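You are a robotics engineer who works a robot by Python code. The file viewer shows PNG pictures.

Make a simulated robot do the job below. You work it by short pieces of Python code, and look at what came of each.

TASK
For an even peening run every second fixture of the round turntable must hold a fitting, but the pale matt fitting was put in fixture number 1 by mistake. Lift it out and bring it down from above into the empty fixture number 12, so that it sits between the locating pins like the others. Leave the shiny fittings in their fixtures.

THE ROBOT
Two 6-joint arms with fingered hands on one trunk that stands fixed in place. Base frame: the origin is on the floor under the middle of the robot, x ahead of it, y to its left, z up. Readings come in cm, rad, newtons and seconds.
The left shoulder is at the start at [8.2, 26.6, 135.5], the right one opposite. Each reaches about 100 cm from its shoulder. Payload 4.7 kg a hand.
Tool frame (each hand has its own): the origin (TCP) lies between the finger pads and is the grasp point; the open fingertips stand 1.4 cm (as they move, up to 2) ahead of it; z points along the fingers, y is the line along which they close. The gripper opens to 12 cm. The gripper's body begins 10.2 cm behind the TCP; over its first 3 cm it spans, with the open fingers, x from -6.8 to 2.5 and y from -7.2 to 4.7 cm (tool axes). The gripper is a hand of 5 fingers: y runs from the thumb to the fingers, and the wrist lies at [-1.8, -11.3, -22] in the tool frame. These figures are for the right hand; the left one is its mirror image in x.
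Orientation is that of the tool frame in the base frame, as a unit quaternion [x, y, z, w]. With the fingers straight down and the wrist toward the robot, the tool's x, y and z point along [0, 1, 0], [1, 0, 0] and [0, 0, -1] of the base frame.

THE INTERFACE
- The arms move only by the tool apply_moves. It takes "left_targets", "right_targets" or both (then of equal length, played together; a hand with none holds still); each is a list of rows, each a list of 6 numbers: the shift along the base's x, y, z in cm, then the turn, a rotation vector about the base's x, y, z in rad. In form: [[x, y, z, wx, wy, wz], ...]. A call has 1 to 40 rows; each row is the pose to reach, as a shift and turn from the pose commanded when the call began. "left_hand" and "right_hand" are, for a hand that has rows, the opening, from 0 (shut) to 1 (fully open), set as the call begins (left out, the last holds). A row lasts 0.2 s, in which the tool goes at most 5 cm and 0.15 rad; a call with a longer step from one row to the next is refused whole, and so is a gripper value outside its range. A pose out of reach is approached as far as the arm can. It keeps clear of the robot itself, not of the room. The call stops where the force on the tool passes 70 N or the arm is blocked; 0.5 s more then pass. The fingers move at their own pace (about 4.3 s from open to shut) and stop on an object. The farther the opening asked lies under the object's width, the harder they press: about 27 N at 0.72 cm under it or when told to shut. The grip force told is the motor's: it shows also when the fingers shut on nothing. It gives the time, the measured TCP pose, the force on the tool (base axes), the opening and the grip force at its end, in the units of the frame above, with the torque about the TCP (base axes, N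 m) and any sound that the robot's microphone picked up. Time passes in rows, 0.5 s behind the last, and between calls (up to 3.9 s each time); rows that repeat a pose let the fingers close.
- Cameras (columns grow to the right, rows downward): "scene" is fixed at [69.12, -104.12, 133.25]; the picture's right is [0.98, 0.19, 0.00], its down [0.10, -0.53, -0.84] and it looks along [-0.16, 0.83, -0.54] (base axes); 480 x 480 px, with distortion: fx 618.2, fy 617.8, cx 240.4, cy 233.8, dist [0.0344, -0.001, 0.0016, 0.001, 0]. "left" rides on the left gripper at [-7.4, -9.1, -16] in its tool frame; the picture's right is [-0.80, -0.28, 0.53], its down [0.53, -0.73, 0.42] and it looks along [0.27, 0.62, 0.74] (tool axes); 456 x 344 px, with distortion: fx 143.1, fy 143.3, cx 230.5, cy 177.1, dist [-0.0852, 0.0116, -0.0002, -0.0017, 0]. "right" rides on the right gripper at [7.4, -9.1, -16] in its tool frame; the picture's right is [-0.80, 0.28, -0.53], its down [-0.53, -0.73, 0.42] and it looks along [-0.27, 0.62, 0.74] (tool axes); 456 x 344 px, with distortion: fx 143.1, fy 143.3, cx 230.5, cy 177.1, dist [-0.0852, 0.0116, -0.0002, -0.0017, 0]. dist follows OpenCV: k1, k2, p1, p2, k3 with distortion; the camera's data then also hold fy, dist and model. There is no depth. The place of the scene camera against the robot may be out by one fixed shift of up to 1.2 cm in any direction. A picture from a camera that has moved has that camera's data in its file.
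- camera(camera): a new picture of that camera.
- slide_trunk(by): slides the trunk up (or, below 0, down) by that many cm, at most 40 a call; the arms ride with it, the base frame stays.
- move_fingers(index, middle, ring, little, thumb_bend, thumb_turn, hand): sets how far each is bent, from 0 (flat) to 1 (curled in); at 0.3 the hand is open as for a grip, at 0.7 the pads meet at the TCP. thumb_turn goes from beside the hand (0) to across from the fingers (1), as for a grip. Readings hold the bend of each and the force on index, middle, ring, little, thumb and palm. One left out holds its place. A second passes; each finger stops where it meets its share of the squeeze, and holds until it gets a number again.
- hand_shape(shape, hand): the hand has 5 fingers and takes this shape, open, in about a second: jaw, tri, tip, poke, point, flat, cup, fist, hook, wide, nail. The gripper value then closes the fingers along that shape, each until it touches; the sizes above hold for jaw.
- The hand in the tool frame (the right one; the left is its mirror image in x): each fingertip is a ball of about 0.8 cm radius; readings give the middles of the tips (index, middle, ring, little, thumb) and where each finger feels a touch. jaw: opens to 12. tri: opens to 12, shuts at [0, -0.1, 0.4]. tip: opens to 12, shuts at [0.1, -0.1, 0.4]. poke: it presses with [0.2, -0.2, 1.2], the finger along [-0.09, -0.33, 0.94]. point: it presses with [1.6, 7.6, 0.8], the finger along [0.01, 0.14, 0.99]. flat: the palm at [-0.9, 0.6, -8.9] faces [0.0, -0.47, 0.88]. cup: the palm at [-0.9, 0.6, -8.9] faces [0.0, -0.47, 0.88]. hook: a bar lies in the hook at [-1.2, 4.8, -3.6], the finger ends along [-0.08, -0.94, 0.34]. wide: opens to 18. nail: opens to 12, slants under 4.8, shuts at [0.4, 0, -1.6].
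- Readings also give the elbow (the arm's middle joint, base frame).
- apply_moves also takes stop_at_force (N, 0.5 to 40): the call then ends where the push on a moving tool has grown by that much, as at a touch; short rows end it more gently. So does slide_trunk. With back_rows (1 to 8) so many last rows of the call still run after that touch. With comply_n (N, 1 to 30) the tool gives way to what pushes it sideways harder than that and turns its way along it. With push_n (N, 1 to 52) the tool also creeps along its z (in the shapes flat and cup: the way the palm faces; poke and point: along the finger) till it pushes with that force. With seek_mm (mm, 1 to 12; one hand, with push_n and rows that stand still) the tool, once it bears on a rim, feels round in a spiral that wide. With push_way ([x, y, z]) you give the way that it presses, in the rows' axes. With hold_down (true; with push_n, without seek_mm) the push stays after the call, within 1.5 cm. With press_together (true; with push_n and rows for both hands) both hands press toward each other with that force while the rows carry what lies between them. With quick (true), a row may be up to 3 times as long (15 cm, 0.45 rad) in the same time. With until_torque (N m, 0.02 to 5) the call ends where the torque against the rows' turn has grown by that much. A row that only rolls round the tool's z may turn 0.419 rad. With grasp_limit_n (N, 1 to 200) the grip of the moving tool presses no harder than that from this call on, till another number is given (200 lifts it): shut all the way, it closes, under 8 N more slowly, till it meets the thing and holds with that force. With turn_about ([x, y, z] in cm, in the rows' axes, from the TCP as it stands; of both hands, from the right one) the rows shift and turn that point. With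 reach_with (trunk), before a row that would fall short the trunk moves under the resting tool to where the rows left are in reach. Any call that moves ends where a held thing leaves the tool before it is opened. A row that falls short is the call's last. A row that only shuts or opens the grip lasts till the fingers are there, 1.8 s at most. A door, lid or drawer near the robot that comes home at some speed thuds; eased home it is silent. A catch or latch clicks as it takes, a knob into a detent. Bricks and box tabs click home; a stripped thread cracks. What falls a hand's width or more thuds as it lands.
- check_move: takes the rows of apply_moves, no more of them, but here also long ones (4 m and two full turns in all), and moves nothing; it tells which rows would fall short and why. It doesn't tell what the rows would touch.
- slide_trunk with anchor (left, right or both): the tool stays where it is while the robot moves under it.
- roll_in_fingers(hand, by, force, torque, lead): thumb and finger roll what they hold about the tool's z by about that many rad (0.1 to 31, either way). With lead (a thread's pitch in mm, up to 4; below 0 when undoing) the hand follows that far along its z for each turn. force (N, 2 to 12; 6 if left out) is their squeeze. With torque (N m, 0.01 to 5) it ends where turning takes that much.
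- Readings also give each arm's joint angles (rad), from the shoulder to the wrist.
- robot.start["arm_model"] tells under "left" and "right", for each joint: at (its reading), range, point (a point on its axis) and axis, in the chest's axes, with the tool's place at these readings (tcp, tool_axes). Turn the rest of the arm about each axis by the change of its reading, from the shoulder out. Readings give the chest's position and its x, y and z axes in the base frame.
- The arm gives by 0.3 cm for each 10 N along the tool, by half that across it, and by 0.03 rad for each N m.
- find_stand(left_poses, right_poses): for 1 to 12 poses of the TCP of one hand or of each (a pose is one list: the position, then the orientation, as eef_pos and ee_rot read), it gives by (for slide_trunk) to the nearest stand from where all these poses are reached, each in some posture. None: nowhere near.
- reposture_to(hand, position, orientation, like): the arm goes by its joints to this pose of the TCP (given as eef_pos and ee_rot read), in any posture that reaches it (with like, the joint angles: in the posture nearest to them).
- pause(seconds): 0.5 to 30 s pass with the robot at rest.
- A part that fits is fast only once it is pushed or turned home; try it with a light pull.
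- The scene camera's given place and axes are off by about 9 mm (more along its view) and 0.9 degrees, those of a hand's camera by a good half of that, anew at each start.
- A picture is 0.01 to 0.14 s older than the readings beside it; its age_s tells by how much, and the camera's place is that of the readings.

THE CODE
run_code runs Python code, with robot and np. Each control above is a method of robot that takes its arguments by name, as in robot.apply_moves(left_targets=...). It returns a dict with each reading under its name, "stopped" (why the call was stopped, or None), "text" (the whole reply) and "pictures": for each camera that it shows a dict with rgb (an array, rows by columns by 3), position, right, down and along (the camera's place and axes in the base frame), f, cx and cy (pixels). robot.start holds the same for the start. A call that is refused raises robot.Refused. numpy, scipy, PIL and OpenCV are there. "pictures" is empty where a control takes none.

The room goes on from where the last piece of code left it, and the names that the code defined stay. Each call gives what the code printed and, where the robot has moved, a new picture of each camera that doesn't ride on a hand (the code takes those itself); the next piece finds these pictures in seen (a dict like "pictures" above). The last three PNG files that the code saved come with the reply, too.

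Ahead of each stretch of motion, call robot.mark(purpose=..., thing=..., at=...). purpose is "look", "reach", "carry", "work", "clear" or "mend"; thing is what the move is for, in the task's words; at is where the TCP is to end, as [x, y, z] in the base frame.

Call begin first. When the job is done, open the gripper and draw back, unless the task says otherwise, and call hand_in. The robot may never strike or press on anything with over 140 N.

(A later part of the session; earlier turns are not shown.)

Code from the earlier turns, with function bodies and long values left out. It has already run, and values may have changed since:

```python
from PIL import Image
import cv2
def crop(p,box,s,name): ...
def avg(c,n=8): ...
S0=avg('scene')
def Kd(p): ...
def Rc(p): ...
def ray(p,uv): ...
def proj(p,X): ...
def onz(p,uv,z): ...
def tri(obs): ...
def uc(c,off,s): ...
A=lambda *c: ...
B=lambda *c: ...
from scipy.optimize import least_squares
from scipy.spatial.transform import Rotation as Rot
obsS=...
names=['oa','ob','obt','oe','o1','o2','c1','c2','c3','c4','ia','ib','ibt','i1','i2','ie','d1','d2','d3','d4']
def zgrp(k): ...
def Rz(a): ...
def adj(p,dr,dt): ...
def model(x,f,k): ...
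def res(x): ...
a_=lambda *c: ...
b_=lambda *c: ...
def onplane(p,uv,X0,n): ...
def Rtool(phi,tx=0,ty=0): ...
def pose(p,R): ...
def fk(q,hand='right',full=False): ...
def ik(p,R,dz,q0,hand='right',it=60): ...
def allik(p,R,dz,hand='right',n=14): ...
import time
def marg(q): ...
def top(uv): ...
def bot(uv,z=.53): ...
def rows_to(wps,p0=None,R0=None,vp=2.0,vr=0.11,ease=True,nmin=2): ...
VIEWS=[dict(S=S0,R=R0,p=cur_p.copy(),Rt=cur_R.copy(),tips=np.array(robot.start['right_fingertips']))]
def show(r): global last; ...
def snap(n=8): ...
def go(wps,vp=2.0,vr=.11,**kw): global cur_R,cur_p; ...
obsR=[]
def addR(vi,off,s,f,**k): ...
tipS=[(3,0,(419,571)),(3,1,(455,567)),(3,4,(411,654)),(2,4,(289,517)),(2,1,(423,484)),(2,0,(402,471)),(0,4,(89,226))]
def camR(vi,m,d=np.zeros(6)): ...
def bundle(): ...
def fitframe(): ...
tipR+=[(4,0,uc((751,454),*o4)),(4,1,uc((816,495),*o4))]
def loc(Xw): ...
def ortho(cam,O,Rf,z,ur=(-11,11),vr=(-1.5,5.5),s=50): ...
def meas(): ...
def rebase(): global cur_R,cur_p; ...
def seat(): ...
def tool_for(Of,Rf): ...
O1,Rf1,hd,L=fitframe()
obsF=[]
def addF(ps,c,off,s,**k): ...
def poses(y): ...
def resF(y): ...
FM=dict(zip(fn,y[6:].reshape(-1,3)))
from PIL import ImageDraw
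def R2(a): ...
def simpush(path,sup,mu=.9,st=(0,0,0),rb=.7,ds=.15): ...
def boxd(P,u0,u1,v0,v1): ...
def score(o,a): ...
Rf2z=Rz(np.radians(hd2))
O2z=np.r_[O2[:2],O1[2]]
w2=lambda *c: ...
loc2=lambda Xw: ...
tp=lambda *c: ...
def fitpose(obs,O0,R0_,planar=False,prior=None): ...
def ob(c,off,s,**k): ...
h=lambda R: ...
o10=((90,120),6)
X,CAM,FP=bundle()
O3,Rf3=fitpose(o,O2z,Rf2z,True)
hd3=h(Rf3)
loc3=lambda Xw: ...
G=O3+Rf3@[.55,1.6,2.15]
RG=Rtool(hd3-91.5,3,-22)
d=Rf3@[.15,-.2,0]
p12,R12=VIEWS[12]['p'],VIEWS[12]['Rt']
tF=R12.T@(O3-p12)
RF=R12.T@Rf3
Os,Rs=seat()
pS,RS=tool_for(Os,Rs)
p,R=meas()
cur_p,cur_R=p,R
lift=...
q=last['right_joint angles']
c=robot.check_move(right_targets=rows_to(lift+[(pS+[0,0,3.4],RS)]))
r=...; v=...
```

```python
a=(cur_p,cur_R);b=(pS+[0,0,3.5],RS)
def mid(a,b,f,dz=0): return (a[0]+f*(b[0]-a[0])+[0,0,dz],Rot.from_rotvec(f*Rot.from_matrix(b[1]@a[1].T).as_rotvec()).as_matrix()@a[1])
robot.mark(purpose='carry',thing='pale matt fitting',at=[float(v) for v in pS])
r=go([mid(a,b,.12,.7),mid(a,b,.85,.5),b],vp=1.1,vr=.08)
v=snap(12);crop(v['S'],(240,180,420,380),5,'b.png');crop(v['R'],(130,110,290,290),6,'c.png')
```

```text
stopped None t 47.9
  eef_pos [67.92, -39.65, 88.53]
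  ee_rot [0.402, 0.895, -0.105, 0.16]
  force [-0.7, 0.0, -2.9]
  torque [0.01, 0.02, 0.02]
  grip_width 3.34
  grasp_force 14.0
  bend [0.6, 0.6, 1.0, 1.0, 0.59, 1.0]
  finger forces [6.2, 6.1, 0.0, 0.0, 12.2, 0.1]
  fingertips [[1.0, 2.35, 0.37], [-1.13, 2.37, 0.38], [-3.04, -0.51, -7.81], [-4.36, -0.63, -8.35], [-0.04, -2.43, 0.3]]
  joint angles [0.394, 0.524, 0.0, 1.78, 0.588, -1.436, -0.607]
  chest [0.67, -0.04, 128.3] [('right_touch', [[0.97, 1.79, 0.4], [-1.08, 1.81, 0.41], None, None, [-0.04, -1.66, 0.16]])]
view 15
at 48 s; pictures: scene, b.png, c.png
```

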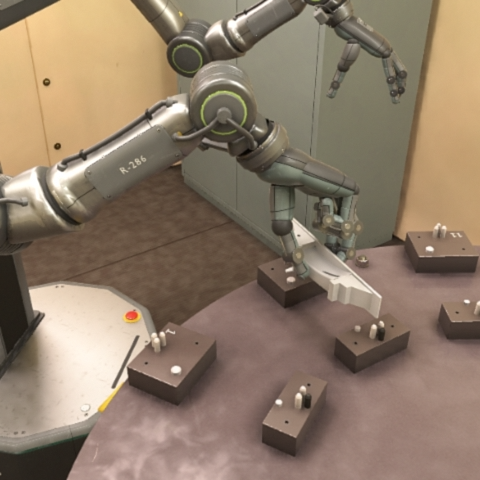

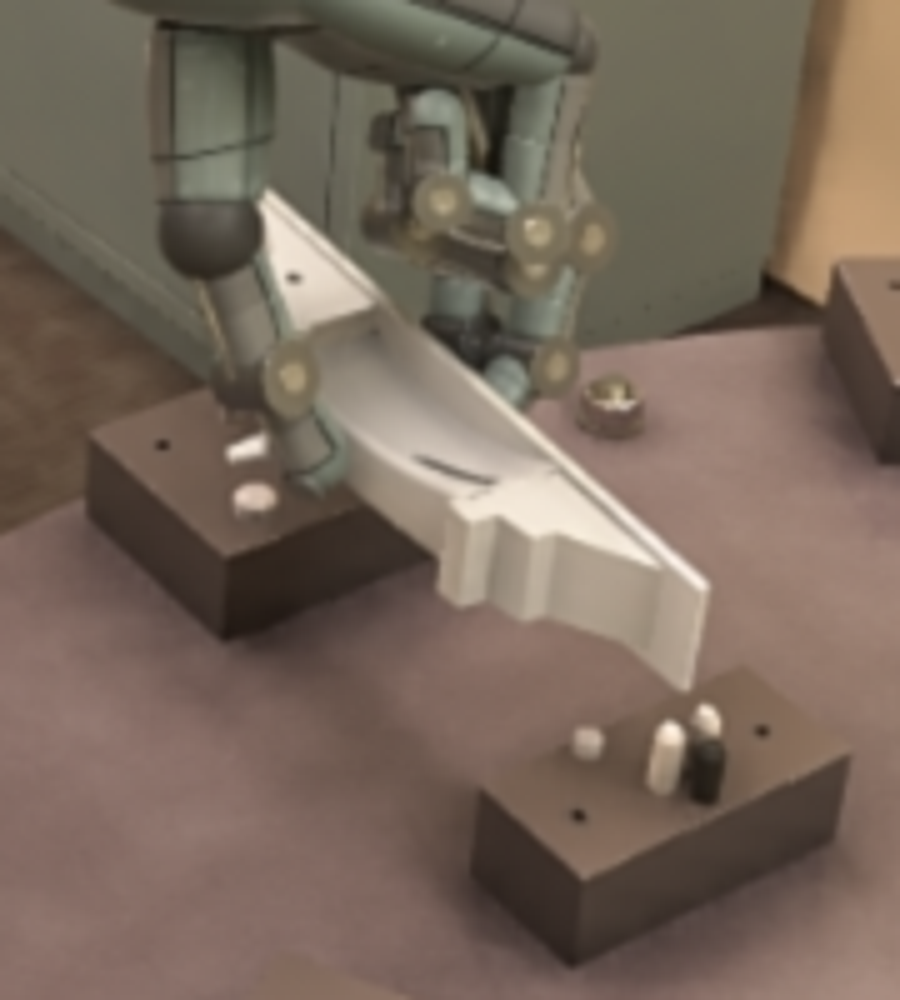

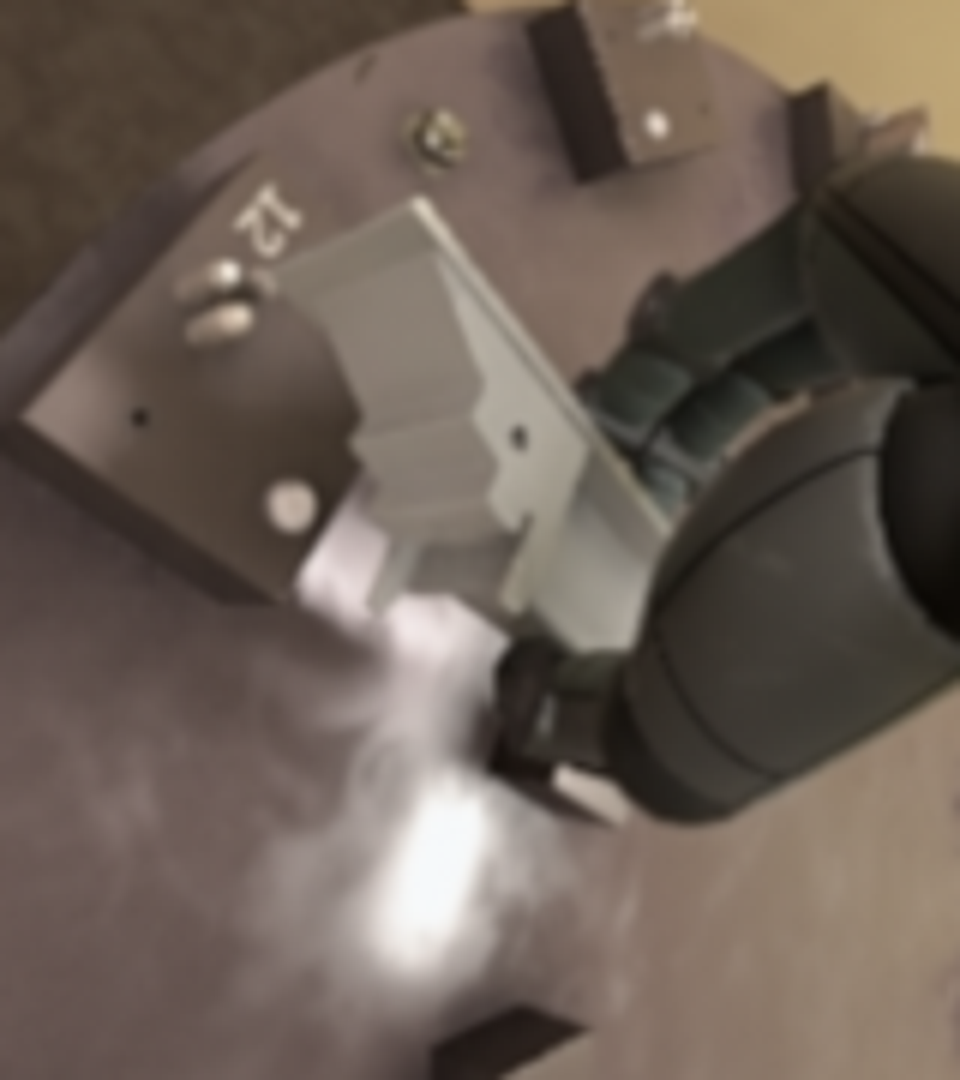

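```python
crop(VIEWS[15]['S'],(320,270,400,350),13,'a.png');crop(VIEWS[15]['R'],(145,135,225,215),13,'b.png');crop(VIEWS[14]['S'],(235,290,305,355),13,'c.png')
```

```text
at 48 s; pictures: a.png, b.png, c.png
```

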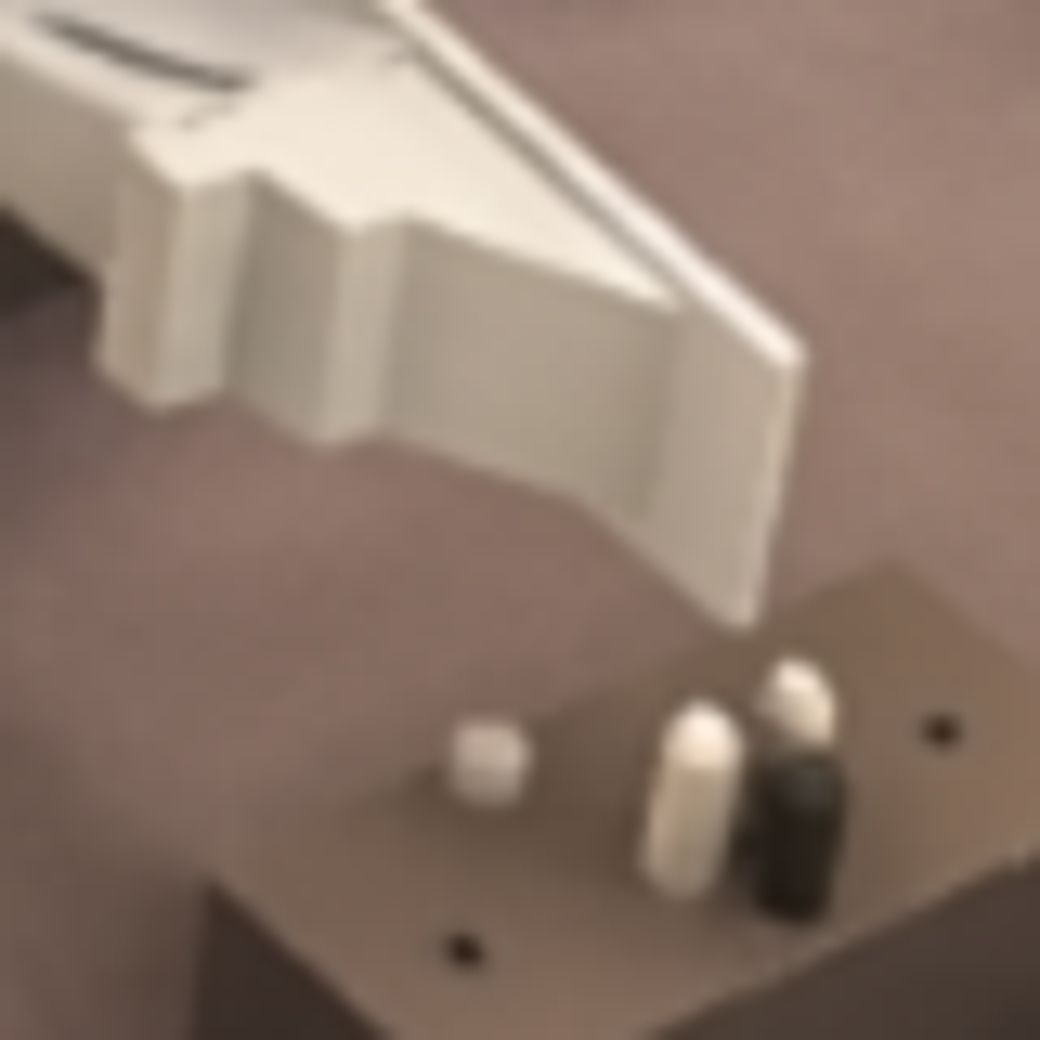

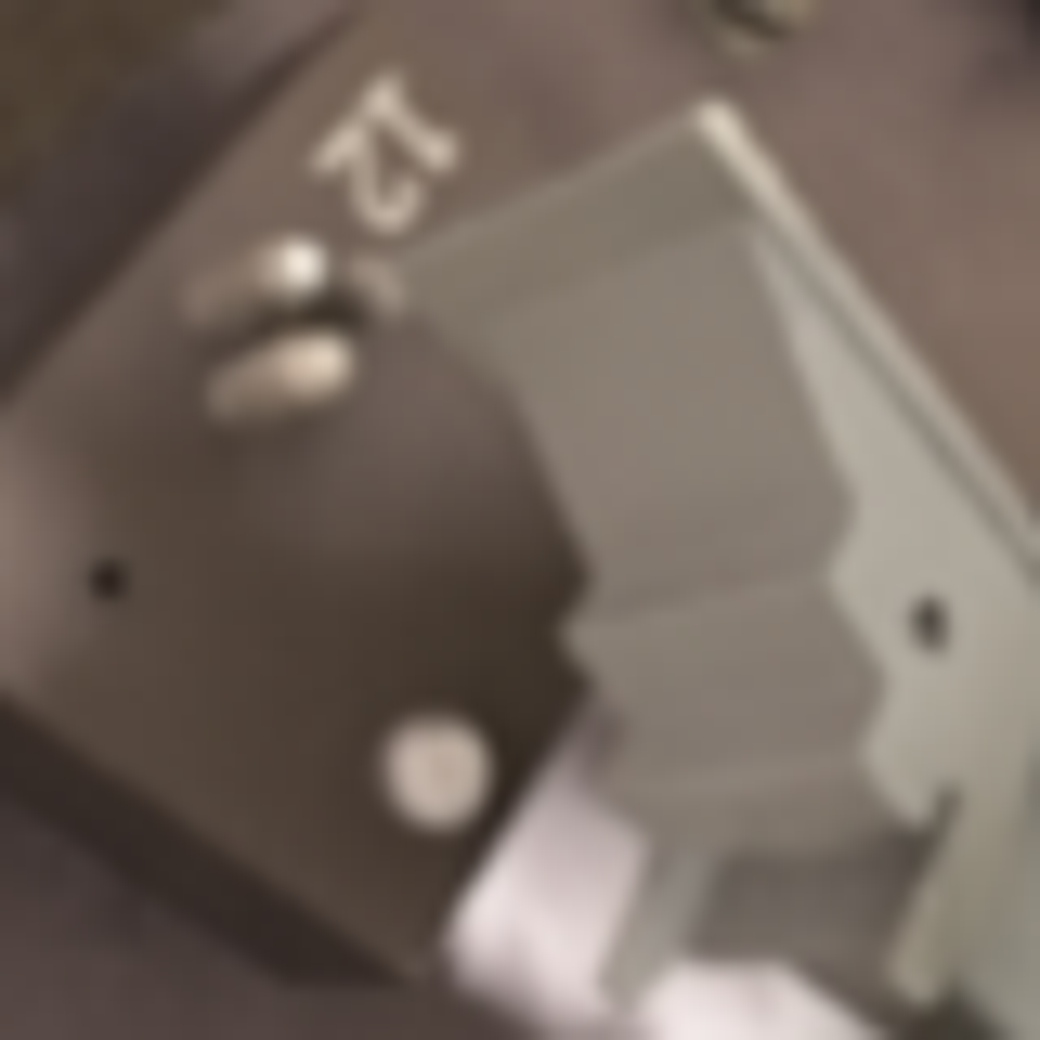

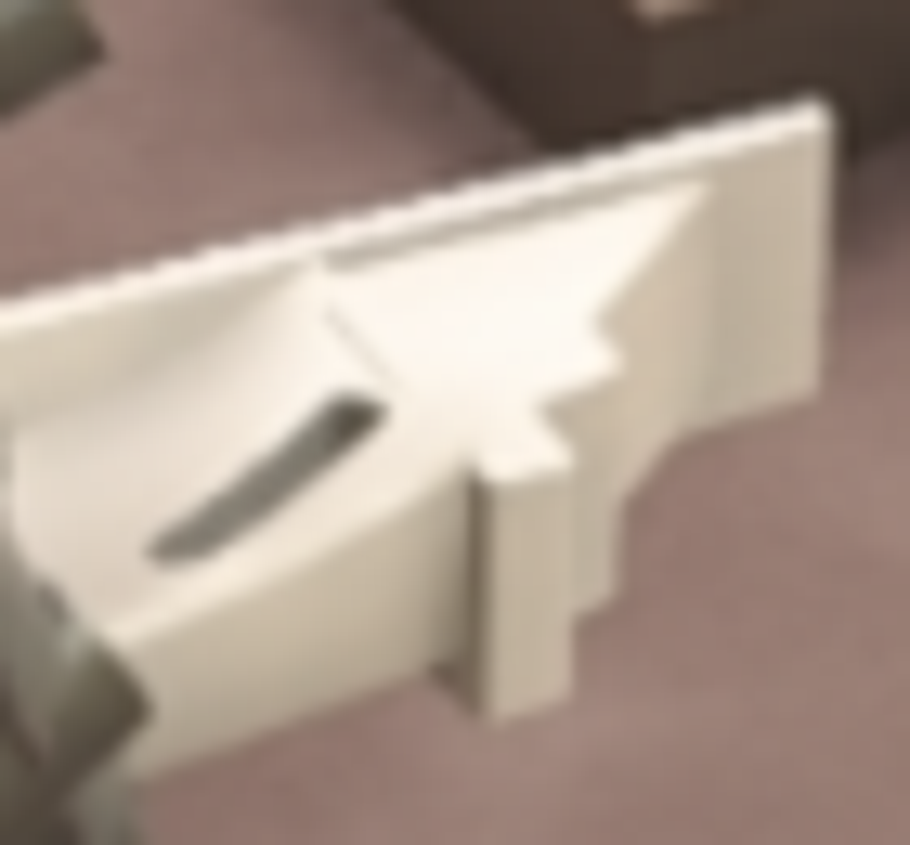

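```python
o15=((145,135),13)
addR(15,*o15,0,oa=(107,581),obt=(440,771),oe=(305,265),o1=(327,362),oe0=(208,305),o10=(232,397))
addR(15,(130,110),6,0,c1=(19,419),c4=(292,604),c4b=(223,604),d4=(622,827));addR(15,(130,110),6,-1,obt=(657,124),ob=(705,107),c4=(630,163),c4b=(582,184))
addR(14,(130,120),5,1,oa=(273,138),ia=(270,767),ib=(426,696),ibt=(331,685),i1=(380,755),i2=(410,741),d1=(224,696),d1b=(174,678));addR(14,(130,120),5,0,ibt=(614,653));addR(14,(130,120),5,-1,obt=(779,610),ibt=(731,785))
obsS+=[(0,'i10',uc((676,878),(320,270),13)),(0,'ie0',uc((792,903),(320,270),13)),(1,'i10',uc((948,523),(140,320),6)),(1,'ie0',uc((1004,519),(140,320),6)),(1,'o10',uc((104,181),(140,320),6)),(1,'o20',uc((139,145),(140,320),6)),(0,'o10',uc((247,172),(245,235),6)),(0,'o20',uc((287,157),(245,235),6)),(-1,'o10',uc((314,190),(390,210),7)),(-1,'o20',uc((370,190),(390,210),7))]
addF(0,'S',(230,335),12,BSf=(917,325),Q5=(775,352),Q6=(703,392),Q3=(828,165))
addF(2,'S',(140,320),6,TB=(85,526),BB=(112,709),H=(346,487),TS=(919,148),P5b=(311,672),P7b=(393,679),P5=(306,533),P7=(388,542),Q8=(828,360),tab=(509,698),BSf=(918,271),sA=(680,405),sB=(753,322))
addF(2,10,*o10,TB=(101,300),BB=(55,353),H=(308,473),TS=(781,577),P5=(239,478),P7=(277,548),P5b=(185,487),P7b=(219,549),tab=(264,622),fin=(332,634),Q7=(655,667),Q8=(626,667),Q5=(685,635),sA=(543,596),sB=(628,594))
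addF(('h',15),'S',(320,270),13,TS=(796,362),BS=(744,631),BSf=(735,634),Q7=(183,190),Q8=(127,133),Q7b=(158,413),Q8b=(96,358),Q6=(255,168),Q5=(347,235),Q5b=(322,450),Q3=(685,313))
addF(('h',15),'S',(240,180),5,TB=(265,189),H=(294,277))
addF(('h',15),15,*o15,TB=(708,104),BB=(385,268),H=(930,622),P5=(830,573),P7=(862,755),P5b=(558,636),fin=(908,993))
addF(('h',14),'S',(235,290),13,TS=(826,111),BSf=(818,398),Q7=(575,464),Q8=(490,484),Q7b=(572,703),Q8b=(490,725),Q6=(535,408),Q5=(624,368),Q5b=(615,598),Q3=(712,183),sA=(165,556),sB=(365,402))
addF(('h',14),'S',(130,230),4,TB=(53,429),BB=(64,560),H=(229,428),P5b=(199,550),P7b=(254,563),P7=(248,461))
addF(('h',14),14,(130,120),5,TB=(348,115),BB=(225,178),H=(432,315),P5=(392,295),P7=(405,365),P5b=(290,320),P7b=(303,380),tab=(314,459),fin=(425,456))
pn=['oe','o1','o2','ie','i1','i2']
def key(k):
    if k[:2] in pn and k[2:]=='0': return names.index(k[:2]),(0 if k[0]=='o' else 6)
    g=zgrp(k);return names.index(k[:2] if g==5 else k),g
for k,vv in dict(BSf=[-9.5,.14,-.2],BS=[-9.5,0,-.2],Q5=[-6,2.5,3.2],Q6=[-5,2.7,3.3],Q3=[-8.2,.14,2.8],Q7b=[-4.9,3.56,.4],Q8b=[-4.1,3.56,.4],Q5b=[-6,2.5,.4]).items():FM[k]=np.array(vv,float)
rv=lambda w:cv2.Rodrigues(np.array(w,float))[0]
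FPOSE={0:(O1,Rf1),1:(O2z,Rf2z),2:(O3,Rf3)};GRIPS=lambda vi:0
def big():
    vis=sorted({o[0] for o in obsR}|{o[0][1] for o in obsF if type(o[0])==tuple});fn=sorted({o[2] for o in obsF})
    pk=sorted({o[0] for o in obsF},key=str)
    x0=np.r_[X[:62],np.ravel([FM[n] for n in fn]),np.zeros(6*len(vis)+6*len(pk)+6)]
    i1=62+3*len(fn);i2=i1+6*len(vis);i3=i2+6*len(pk)
    allo=[('S',f,k,uv,.3) for f,k,uv in obsS]+[(vi,f,k,uv,.45 if k[0] in 'cd' or k[-1]=='0' else .25) for vi,f,k,uv in obsR]
    ki=np.array([key(o[2]) for o in allo]);ff=np.array([o[1] for o in allo]);ci=np.array([str(o[0]) for o in allo]+[str(o[1]) for o in obsF])
    UV=np.array([o[3] for o in allo]+[o[3] for o in obsF]);SG=np.array([o[4] for o in allo]+[{'H':.2,'tab':.8,'fin':.6,'sA':.6,'sB':.6}.get(o[2],.35) for o in obsF])
    fi=np.array([fn.index(o[2]) for o in obsF]);pi=np.array([pk.index(o[0]) for o in obsF]);masks={c:ci==str(c) for c in vis+['S']}
    def un(x):
        d=x[i1:i2].reshape(-1,6);e=x[i2:i3].reshape(-1,6);c={vi:camR(vi,x[56:62],d[i]) for i,vi in enumerate(vis)};c['S']=adj(S0,x[50:53],x[53:56])
        tF_=tF+x[i3+3:];RF_=rv(x[i3:i3+3])@RF;PS={}
        for k,ee in zip(pk,e):
            if type(k)==tuple:
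                V=VIEWS[k[1]];dd=d[vis.index(k[1])];D=rv(dd[:3]);cp=V['R']['position'];O_=cp+dd[3:]+D@(V['p']+V['Rt']@tF_-cp);R_=D@V['Rt']@RF_
            else:O_,R_=FPOSE[k]
            PS[k]=(O_+ee[3:],rv(ee[:3])@R_)
        return c,d,e,PS,tF_,RF_
    def res(x):
        c,d,e,PS,_,_=un(x);xy=x[10:50].reshape(-1,2);zs=np.r_[0,x[4:10]];a=x[3]+ff*np.pi/6;l=xy[ki[:,0]]
        Pw=x[:3]+np.c_[l[:,0]*np.cos(a)-l[:,1]*np.sin(a),l[:,0]*np.sin(a)+l[:,1]*np.cos(a),zs[ki[:,1]]]
        M=x[62:i1].reshape(-1,3);Oa=np.array([PS[k][0] for k in pk]);Ra=np.array([PS[k][1] for k in pk])
        Pw=np.r_[Pw,Oa[pi]+np.einsum('nij,nj->ni',Ra[pi],M[fi])];r=np.zeros_like(UV)
        for k,m in masks.items():
            if m.any():r[m]=(proj(c[k],Pw[m])-UV[m])/SG[m,None]
        t=[(proj(c[vi],VIEWS[vi]['p']+VIEWS[vi]['Rt']@VIEWS[vi]['tips'][j])[0]-uv)/.7 for vi,j,uv in tipR]+[(proj(c['S'],VIEWS[vi]['p']+VIEWS[vi]['Rt']@VIEWS[vi]['tips'][j])[0]-uc(uv,(0,0),2))/1.5 for vi,j,uv in tipS]
        ep=[ee/([.002]*3+[.02]*3) if type(k)==tuple else (ee/[.002,.002,1,5,5,.01] if k<3 else ee/5) for k,ee in zip(pk,e)]
        m=lambda n:M[fn.index(n)];ix=names.index
        g=[m('TB')[1]*300,m('TS')[1]*300,(m('TB')[0]+m('TS')[0])*300,(m('BB')[2]-m('BS')[2])/.03,*((m('BSf')-m('BS')-[0,.14,0])/.03),(m('BB')[1]*.68-m('BS')[1])/.02,(xy[ix('o1'),1]+xy[ix('o2'),1]-xy[ix('i1'),1]-xy[ix('i2'),1])*300]
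        return np.r_[r.ravel(),np.ravel(t),x[50:53]/.012,x[53:56]/.8,x[56:59]/.007,x[59:62]/.35,np.ravel(d/[.002,.002,.002,.05,.05,.05]),np.ravel(ep),g]
    s=least_squares(res,x0,x_scale='jac',loss='soft_l1',f_scale=2,max_nfev=25,ftol=1e-5);x=s.x
    c,d,e,PS,tF_,RF_=un(x);M=dict(zip(fn,x[62:i1].reshape(-1,3)))
    print('rms',np.sqrt(np.mean(s.fun**2)));rr=s.fun[:2*len(UV)].reshape(-1,2)
    print('worst',[((allo+obsF)[i][:3],rr[i]) for i in np.argsort(-np.abs(rr).max(1))[:6]])
    return x[:62],c,M,PS,tF_,RF_
t0=time.time();X,CAM,FM,PS,tF,RF=big();print(time.time()-t0)
print(X[:3],np.degrees(X[3]),X[4:10]);print(FM)
Os,Rs=seat();locS=lambda Xw:(Xw-Os)@Rs
for k in pn+['obt','ibt']:print(k,locS(model(X,0,k)))
def report(Of,Rf):
    print('rot',np.degrees(Rot.from_matrix(Rs.T@Rf).as_rotvec()),{k:locS(Of+Rf@FM[k]) for k in ['BB','BS','TB','TS']})
report(*PS[('h',15)]);p,R=meas();report(p+R@tF,R@RF)
```

```text
rms 0.8630042758879227
worst [((('h', 15), 'S', 'TB'), array([-7.73, -6.37])), (('S', 1, 'i1'), array([-0.56,  3.46])), ((2, -1, 'c1'), array([ 1.05, -3.31])), ((15, 0, 'oe'), array([-3.26, -0.1 ])), (('S', 0, 'c1b'), array([-0.87,  3.15])), ((('h', 14), 'S', 'BB'), array([3.06, 0.65]))]
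2.6809661388397217
[ 95.41 -67.01  83.11] 132.18140539029338 [ 0.43  0.43  1.74  1.79 -2.9   0.03]
{'BB': array([ 9.44,  0.07, -0.14]), 'BS': array([-9.44,  0.05, -0.13]), 'BSf': array([-9.44,  0.18, -0.13]), 'H': array([5.12, 1.55, 4.02]), 'P5': array([6.31, 2.01, 4.06]), 'P5b': array([6.33, 2.07, 0.54]), 'P7': array([5.19, 3.  , 4.  ]), 'P7b': array([5.21, 3.03, 0.49]), 'Q3': array([-8.19,  0.18,  2.75]), 'Q5': array([-6.04,  2.43,  3.06]), 'Q5b': array([-6.04,  2.36,  0.48]), 'Q6': array([-5.01,  2.69,  3.22]), 'Q7': array([-4.95,  3.5 ,  3.24]), 'Q7b': array([-4.96,  3.48,  0.58]), 'Q8': array([-4.1 ,  3.56,  3.34]), 'Q8b': array([-4.12,  3.56,  0.71]), 'TB': array([ 9.47, -0.  ,  4.45]), 'TS': array([-9.47,  0.  ,  3.02]), 'fin': array([3.7 , 4.32, 4.05]), 'sA': array([-1.57,  2.45,  2.69]), 'sB': array([-3.8 ,  1.83,  3.09]), 'tab': array([3.62, 4.28, 0.09])}
oe [9.95 0.02 1.73]
o1 [9.16 0.59 1.73]
o2 [ 9.17 -0.59  1.73]
ie [-9.95  0.01  1.77]
i1 [-9.08  0.6   1.77]
i2 [-9.06 -0.6   1.77]
obt [5.22 2.54 0.41]
ibt [-7.17  1.29  0.42]
rot [ 1.22 -0.07 -0.96] {'BB': array([9.55, 0.17, 3.1 ]), 'BS': array([-9.33,  0.46,  3.08]), 'TB': array([ 9.58, -0.  ,  7.68]), 'TS': array([-9.36,  0.34,  6.23])}
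rot [ 1.06 -0.07 -0.92] {'BB': array([9.57, 0.17, 3.15]), 'BS': array([-9.3 ,  0.44,  3.13]), 'TB': array([9.6 , 0.01, 7.73]), 'TS': array([-9.34,  0.34,  6.28])}
at 48 s; pictures: none, as the robot has not moved
```

```python
obsF=[o for o in obsF if o[:3]!=(('h',15),'S','TB')]
X,CAM,FM,PS,tF,RF=big();Os,Rs=seat();report(*PS[('h',15)])
def plate(Of,Rf):
    bb,bs,tb,ts=[Of+Rf@FM[k] for k in ['BB','BS','TB','TS']];u=(bb-bs)/np.linalg.norm(bb-bs);w=tb+ts-bb-bs;w-=u*(w@u);w/=np.linalg.norm(w)
    return (bb+bs)/2,np.c_[u,np.cross(w,u),w]
def target(vi,z):
    Op,Rp=plate(*PS[('h',vi)]);p,R=VIEWS[vi]['p'],VIEWS[vi]['Rt'];D=Rs@Rp.T
    return Os+[0,0,z]+D@(p-Op),D@R
print('cmd',cur_p);rebase()
T=target(15,2.25);print(T[0]-cur_p)
robot.mark(purpose='carry',thing='pale matt fitting',at=[float(v) for v in target(15,0)[0]])
rows=rows_to([T],vp=.35,vr=.02);r=robot.apply_moves(right_targets=rows+rows[-1:]);show(r);cur_p,cur_R=T
v=snap(12);p,R=meas();report(p+R@tF,R@RF)
crop(v['S'],(320,275,400,355),13,'a.png');crop(v['R'],(145,135,225,215),13,'b.png')
```

```text
rms 0.7873308823053198
worst [(('S', 1, 'i1'), array([-0.55,  3.51])), ((2, -1, 'c1'), array([ 1.06, -3.27])), ((15, 0, 'oe'), array([-3.2 , -0.07])), (('S', 0, 'c1b'), array([-0.91,  3.05])), ((('h', 14), 'S', 'BB'), array([2.91, 0.69])), ((0, 4, 'BB'), array([-2.87,  0.57]))]
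rot [ 1.07 -0.29 -0.69] {'BB': array([9.58, 0.21, 3.16]), 'BS': array([-9.31,  0.43,  3.07]), 'TB': array([9.62, 0.08, 7.81]), 'TS': array([-9.35,  0.34,  6.23])}
cmd [ 68.02 -39.68  88.6 ]
offset [-0.1   0.03 -0.07] [ 0.1   0.14 -0.01]
[ 0.28  0.06 -0.91]
stopped None t 49.1
  eef_pos [68.2, -39.6, 87.59]
  ee_rot [0.399, 0.896, -0.095, 0.17]
  force [-0.4, 0.2, -2.9]
  torque [0.0, 0.02, 0.03]
  grip_width 3.3
  grasp_force 14.1
  bend [0.6, 0.6, 1.0, 1.0, 0.59, 1.0]
  finger forces [6.1, 5.5, 0.0, 0.1, 11.6, 0.1]
  fingertips [[1.0, 2.35, 0.37], [-0.96, 2.39, 0.38], [-3.04, -0.51, -7.81], [-4.36, -0.63, -8.35], [0.08, -2.39, 0.28]]
  joint angles [0.375, 0.518, 0.0, 1.768, 0.592, -1.381, -0.63]
  chest [0.66, -0.03, 128.3] [('right_touch', [[1.05, 1.87, 0.47], [-0.9, 1.83, 0.45], None, None, [0.09, -1.79, 0.23]])]
view 16
rot [-0.48  0.35 -0.01] {'BB': array([9.44, 0.01, 2.2 ]), 'BS': array([-9.46,  0.  ,  2.31]), 'TB': array([9.53, 0.01, 6.85]), 'TS': array([-9.46,  0.  ,  5.48])}
at 49 s; pictures: scene, a.png, b.png
```

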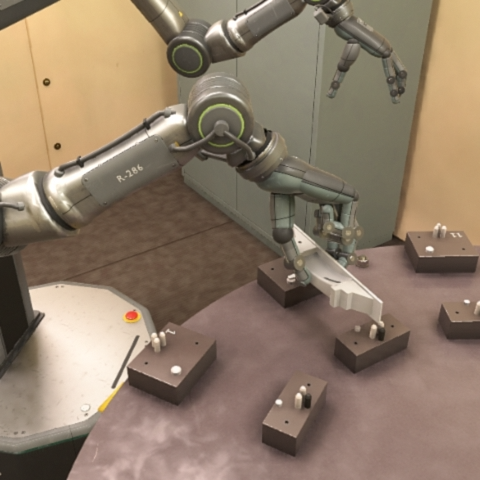

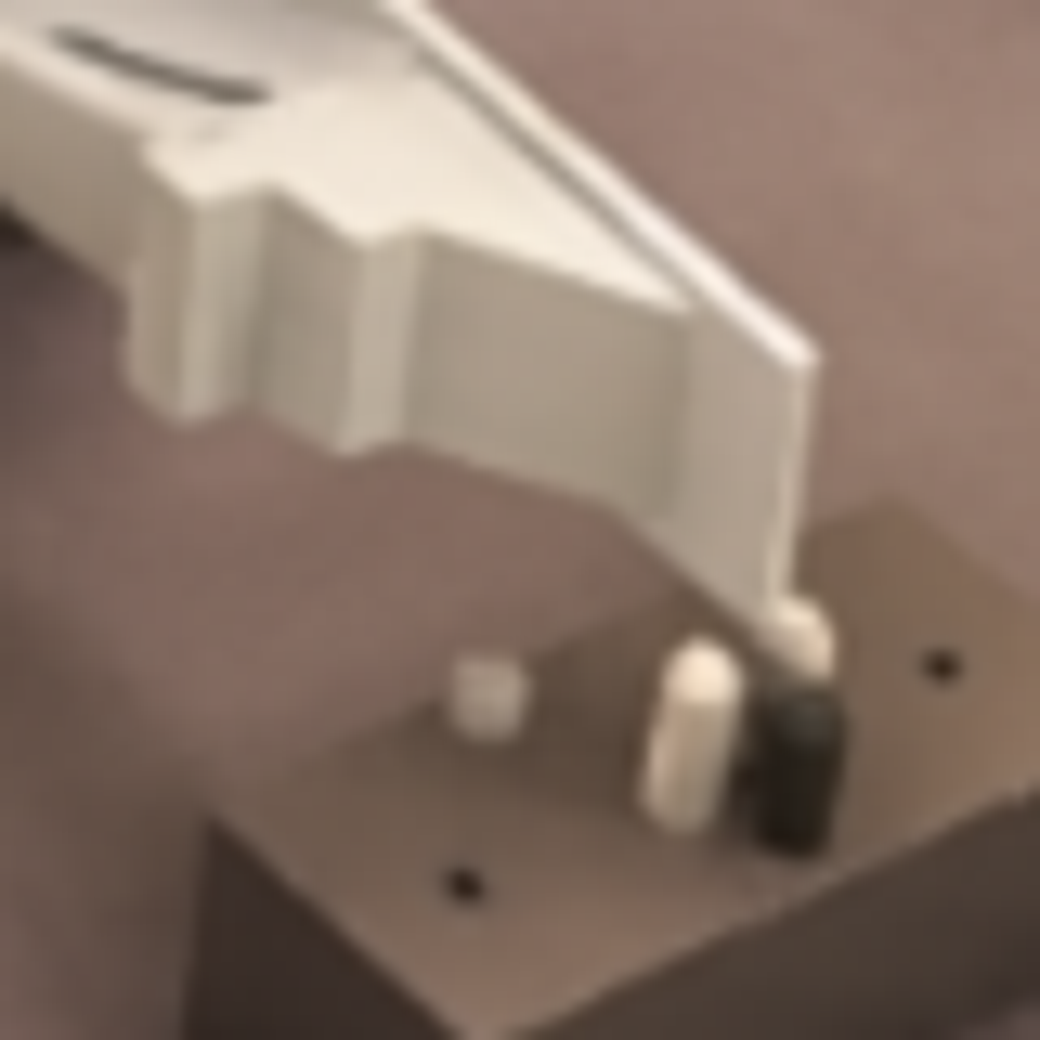

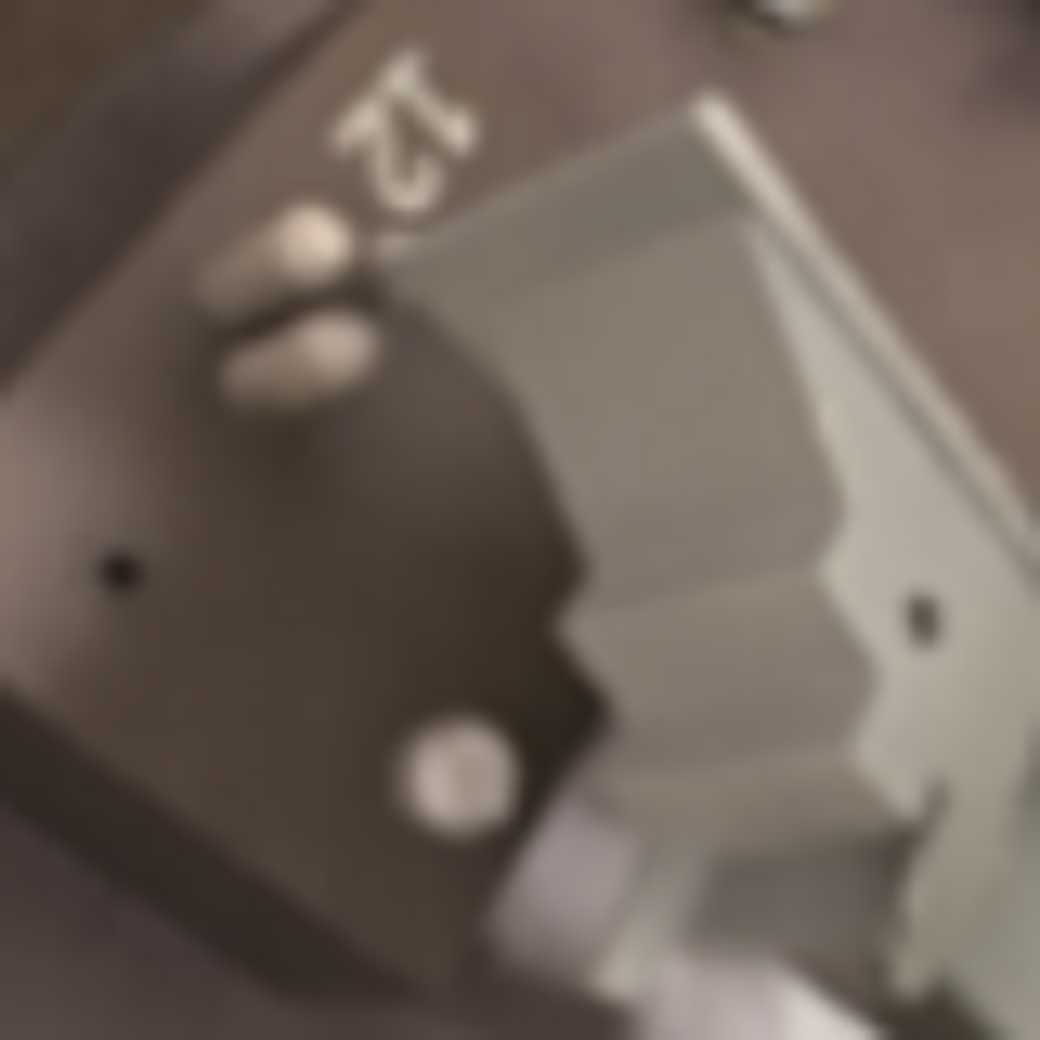

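```python
addR(16,*o15,0,oa=(120,573),obt=(463,777),oe=(322,241),o1=(347,348),oe0=(220,288),o10=(246,384))
addF(16,'S',(320,275),13,TS=(810,366),BSf=(762,640),Q7=(198,207),Q8=(140,150),Q7b=(183,430),Q8b=(122,376),Q6=(272,184),Q5=(365,250),Q5b=(346,459),Q3=(698,320))
addF(16,16,*o15,TB=(704,99),BB=(378,264),H=(923,619),P5=(819,571),P7=(852,755),P5b=(552,630),fin=(902,990),P7b=(582,787))
p,R=meas();FPOSE[16]=(p+R@tF,R@RF)
X,CAM,FM,PS,tF,RF=big();Os,Rs=seat();report(*PS[16])
def overlay(cam,rgb,box,s,pts,name):
    im=Image.fromarray(rgb).crop(box);im=im.resize((im.width*s,im.height*s),Image.BICUBIC);d=ImageDraw.Draw(im)
    for P_,col in pts:
        q=(proj(cam,np.array(P_))-box[:2]+.5)*s-.5
        if len(q)>1:d.line([tuple(a) for a in q],fill=col)
        for a in q:d.ellipse([a[0]-3,a[1]-3,a[0]+3,a[1]+3],fill=col)
    im.save(name)
pts=[([model(X,0,k),model(X,0,k)-[0,0,1.75]],'red') for k in pn]+[([Os+Rs@[sg*9.45,0,z] for z in (0,2.25,2.25+hh)],'blue') for sg,hh in [(1,4.65),(-1,3.17)]]
overlay(CAM['S'],v['S']['rgb'],(350,290,400,350),15,pts,'a.png');overlay(CAM[16],v['R']['rgb'],(150,135,210,180),15,pts,'b.png')
```

```text
rms 0.7726648566480315
worst [(('S', 1, 'i1'), array([-0.57,  3.51])), ((2, -1, 'c1'), array([ 1.07, -3.29])), (('S', 0, 'c1b'), array([-0.91,  3.05])), ((15, 0, 'oe'), array([-2.98, -0.12])), ((('h', 14), 'S', 'BB'), array([2.96, 0.79])), ((0, 4, 'BB'), array([-2.87,  0.58]))]
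rot [-0.32  0.08 -0.33] {'BB': array([ 9.5 , -0.03,  2.13]), 'BS': array([-9.4 ,  0.06,  2.15]), 'TB': array([ 9.57, -0.04,  6.78]), 'TS': array([-9.4 ,  0.06,  5.33])}
at 49 s; pictures: a.png, b.png
```

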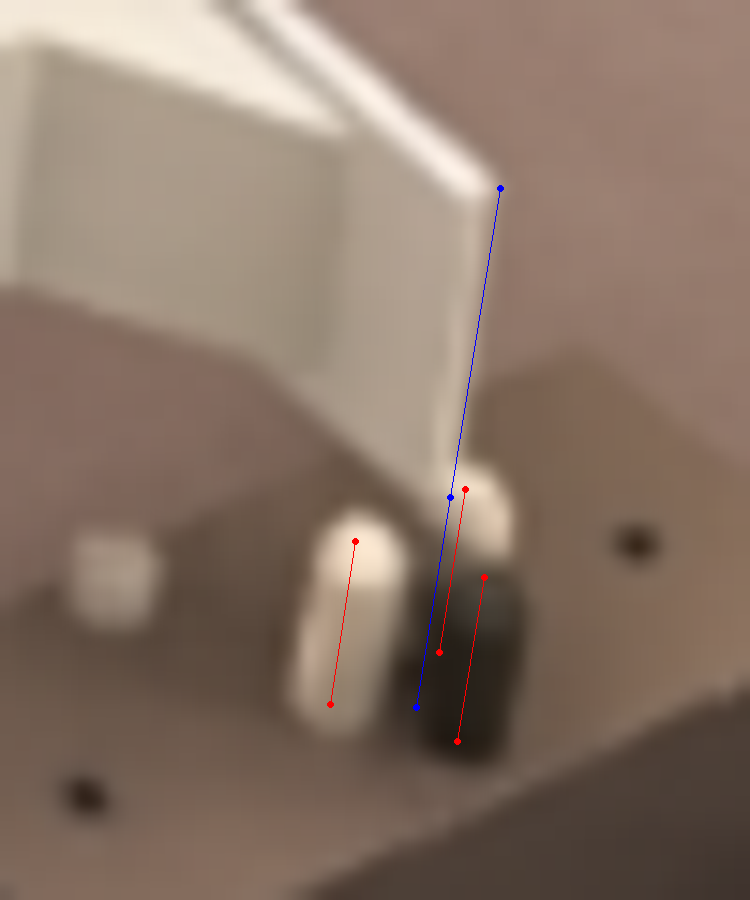

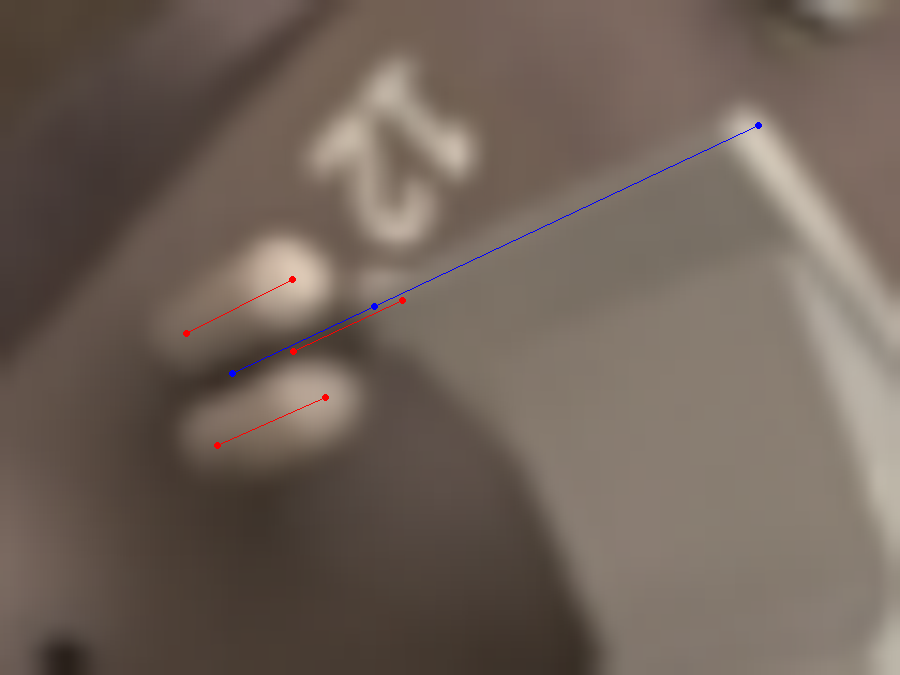

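```python
rebase();d=Rs@[-.06,-.01,0];Rn=Rz(np.radians(.2))@cur_R
r=go([(cur_p+d+[0,0,-.15],Rn),(cur_p+d+[0,0,-1.05],Rn)],vp=.18,vr=.02,stop_at_force=3)
v=snap(12);p,R=meas();report(p+R@tF,R@RF)
crop(v['S'],(320,275,400,355),13,'a.png');crop(v['R'],(145,135,225,215),13,'b.png')
```

```text
offset [-0.   -0.01 -0.03] [-0.32 -0.06  0.  ]
stopped None t 51.0
  eef_pos [68.31, -39.66, 86.5]
  ee_rot [0.399, 0.896, -0.094, 0.17]
  force [0.0, 0.3, -3.0]
  torque [-0.03, -0.01, 0.0]
  grip_width 3.28
  grasp_force 14.5
  bend [0.6, 0.6, 1.0, 1.0, 0.59, 1.0]
  finger forces [5.8, 6.3, 0.0, 0.1, 12.3, 0.1]
  fingertips [[1.0, 2.35, 0.37], [-0.96, 2.39, 0.38], [-3.04, -0.51, -7.81], [-4.36, -0.63, -8.35], [-0.02, -2.42, 0.3]]
  joint angles [0.365, 0.508, 0.0, 1.751, 0.586, -1.356, -0.646]
  chest [0.66, -0.03, 128.3] [('right_touch', [[1.0, 1.82, 0.52], [-1.03, 1.75, 0.47], None, None, [-0.07, -1.72, 0.28]])]
view 17
rot [-0.58  0.29 -0.01] {'BB': array([ 9.36, -0.05,  1.11]), 'BS': array([-9.53, -0.06,  1.2 ]), 'TB': array([ 9.45, -0.04,  5.76]), 'TS': array([-9.52, -0.05,  4.38])}
at 51 s; pictures: scene, a.png, b.png
```

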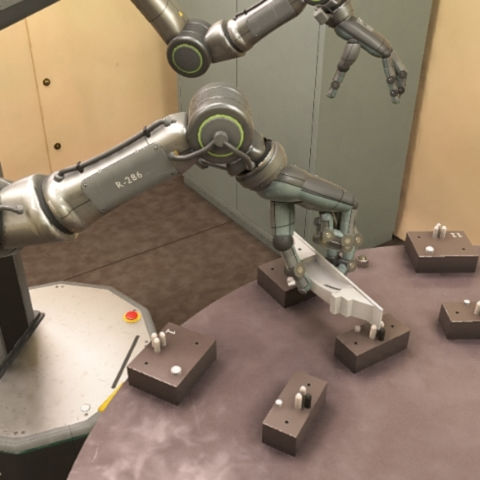

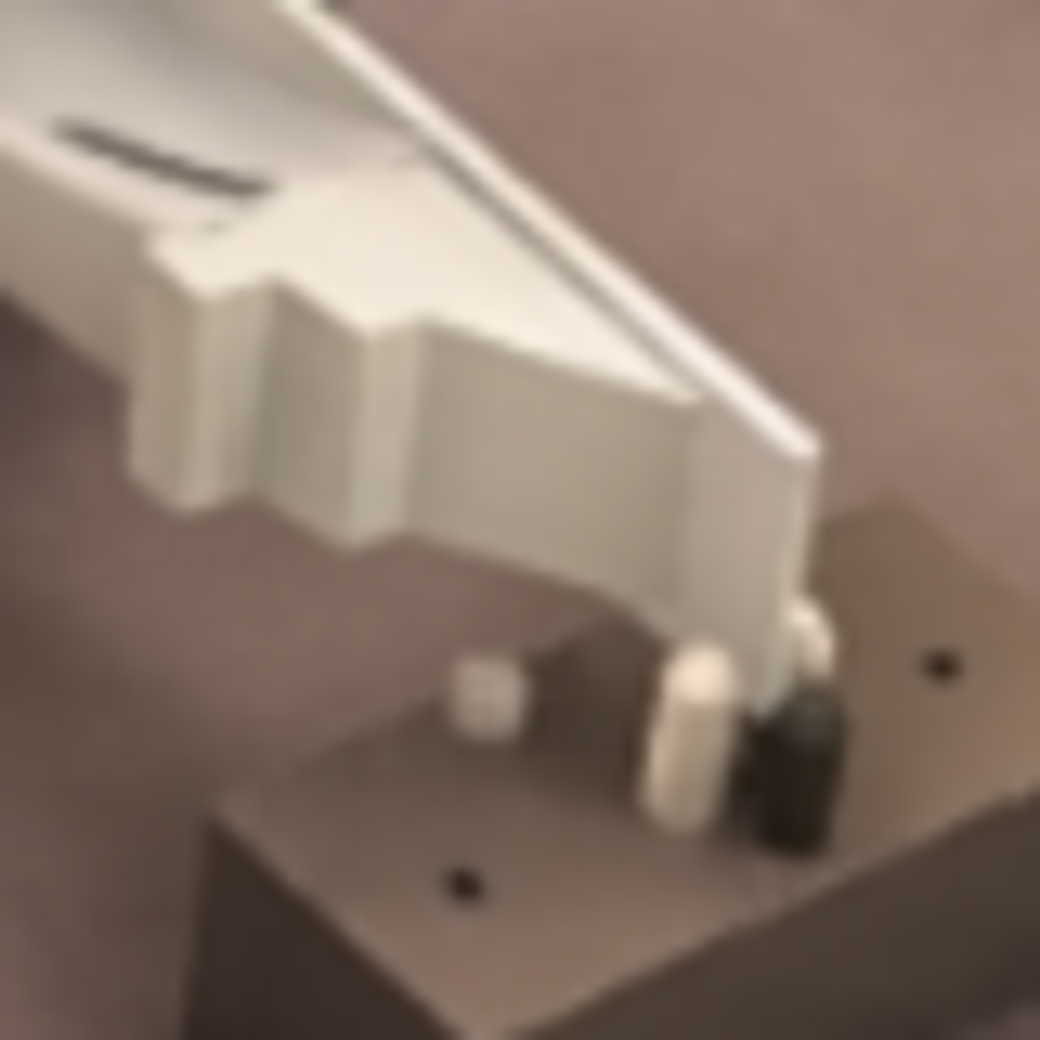

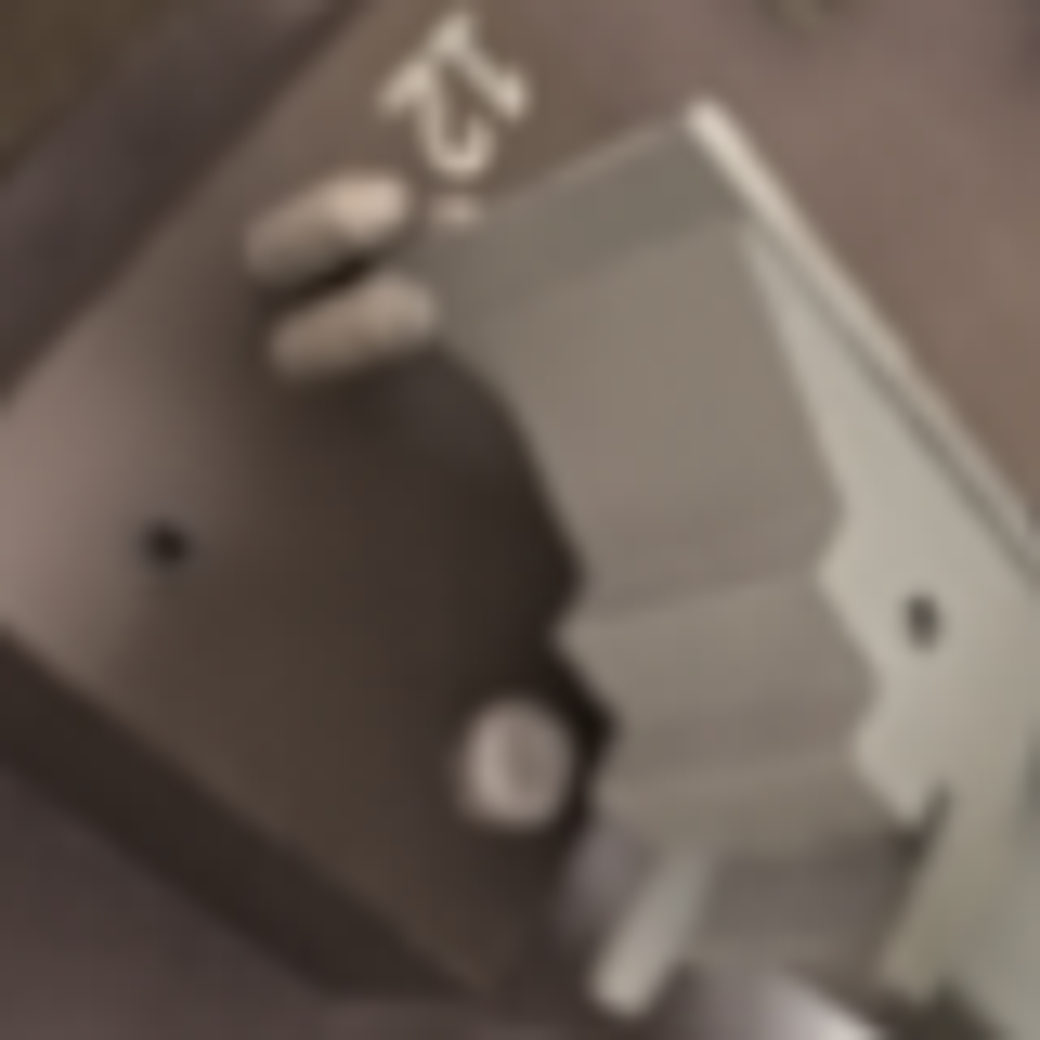

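```python
rebase()
r=go([(cur_p+Rs@[.03,.03,-1.3],cur_R)],vp=.12,vr=.02,stop_at_force=4);print(r['text'].split('\n')[-1])
v=snap(12);p,R=meas();report(p+R@tF,R@RF)
crop(v['S'],(320,275,400,355),13,'a.png');crop(v['R'],(145,135,225,215),13,'b.png')
```

```text
offset [ 0.06 -0.02 -0.04] [ 0.1  -0.05 -0.18]
stopped stopped in row 12 (right hand): the force on the tool changed by as much as was asked; the commanded pose now lies on the row's line, as far along as the tool got t 54.1
  eef_pos [68.33, -39.63, 85.35]
  ee_rot [0.399, 0.896, -0.094, 0.17]
  force [0.3, 0.1, -2.9]
  torque [-0.02, 0.02, 0.04]
  grip_width 3.27
  grasp_force 14.0
  bend [0.6, 0.6, 1.0, 1.0, 0.59, 1.0]
  finger forces [6.1, 5.9, 0.0, 0.0, 12.4, 0.1]
  fingertips [[1.0, 2.35, 0.37], [-0.96, 2.39, 0.38], [-3.04, -0.51, -7.81], [-4.36, -0.63, -8.35], [-0.02, -2.42, 0.3]]
  joint angles [0.354, 0.496, 0.0, 1.733, 0.578, -1.333, -0.66]
  chest [0.64, -0.03, 128.3] [('right_touch', [[1.0, 1.84, 0.52], [-1.06, 1.8, 0.41], None, None, [-0.04, -1.79, 0.16]])]
stopped in row 12 (right hand): the force on the tool changed by as much as was asked; the commanded pose now lies on the row's line, as far along as the tool got
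view 18
rot [-0.58  0.29 -0.01] {'BB': array([ 9.37, -0.08, -0.04]), 'BS': array([-9.52, -0.09,  0.05]), 'TB': array([ 9.46, -0.07,  4.61]), 'TS': array([-9.51, -0.08,  3.23])}
at 54 s; pictures: scene, a.png, b.png
```

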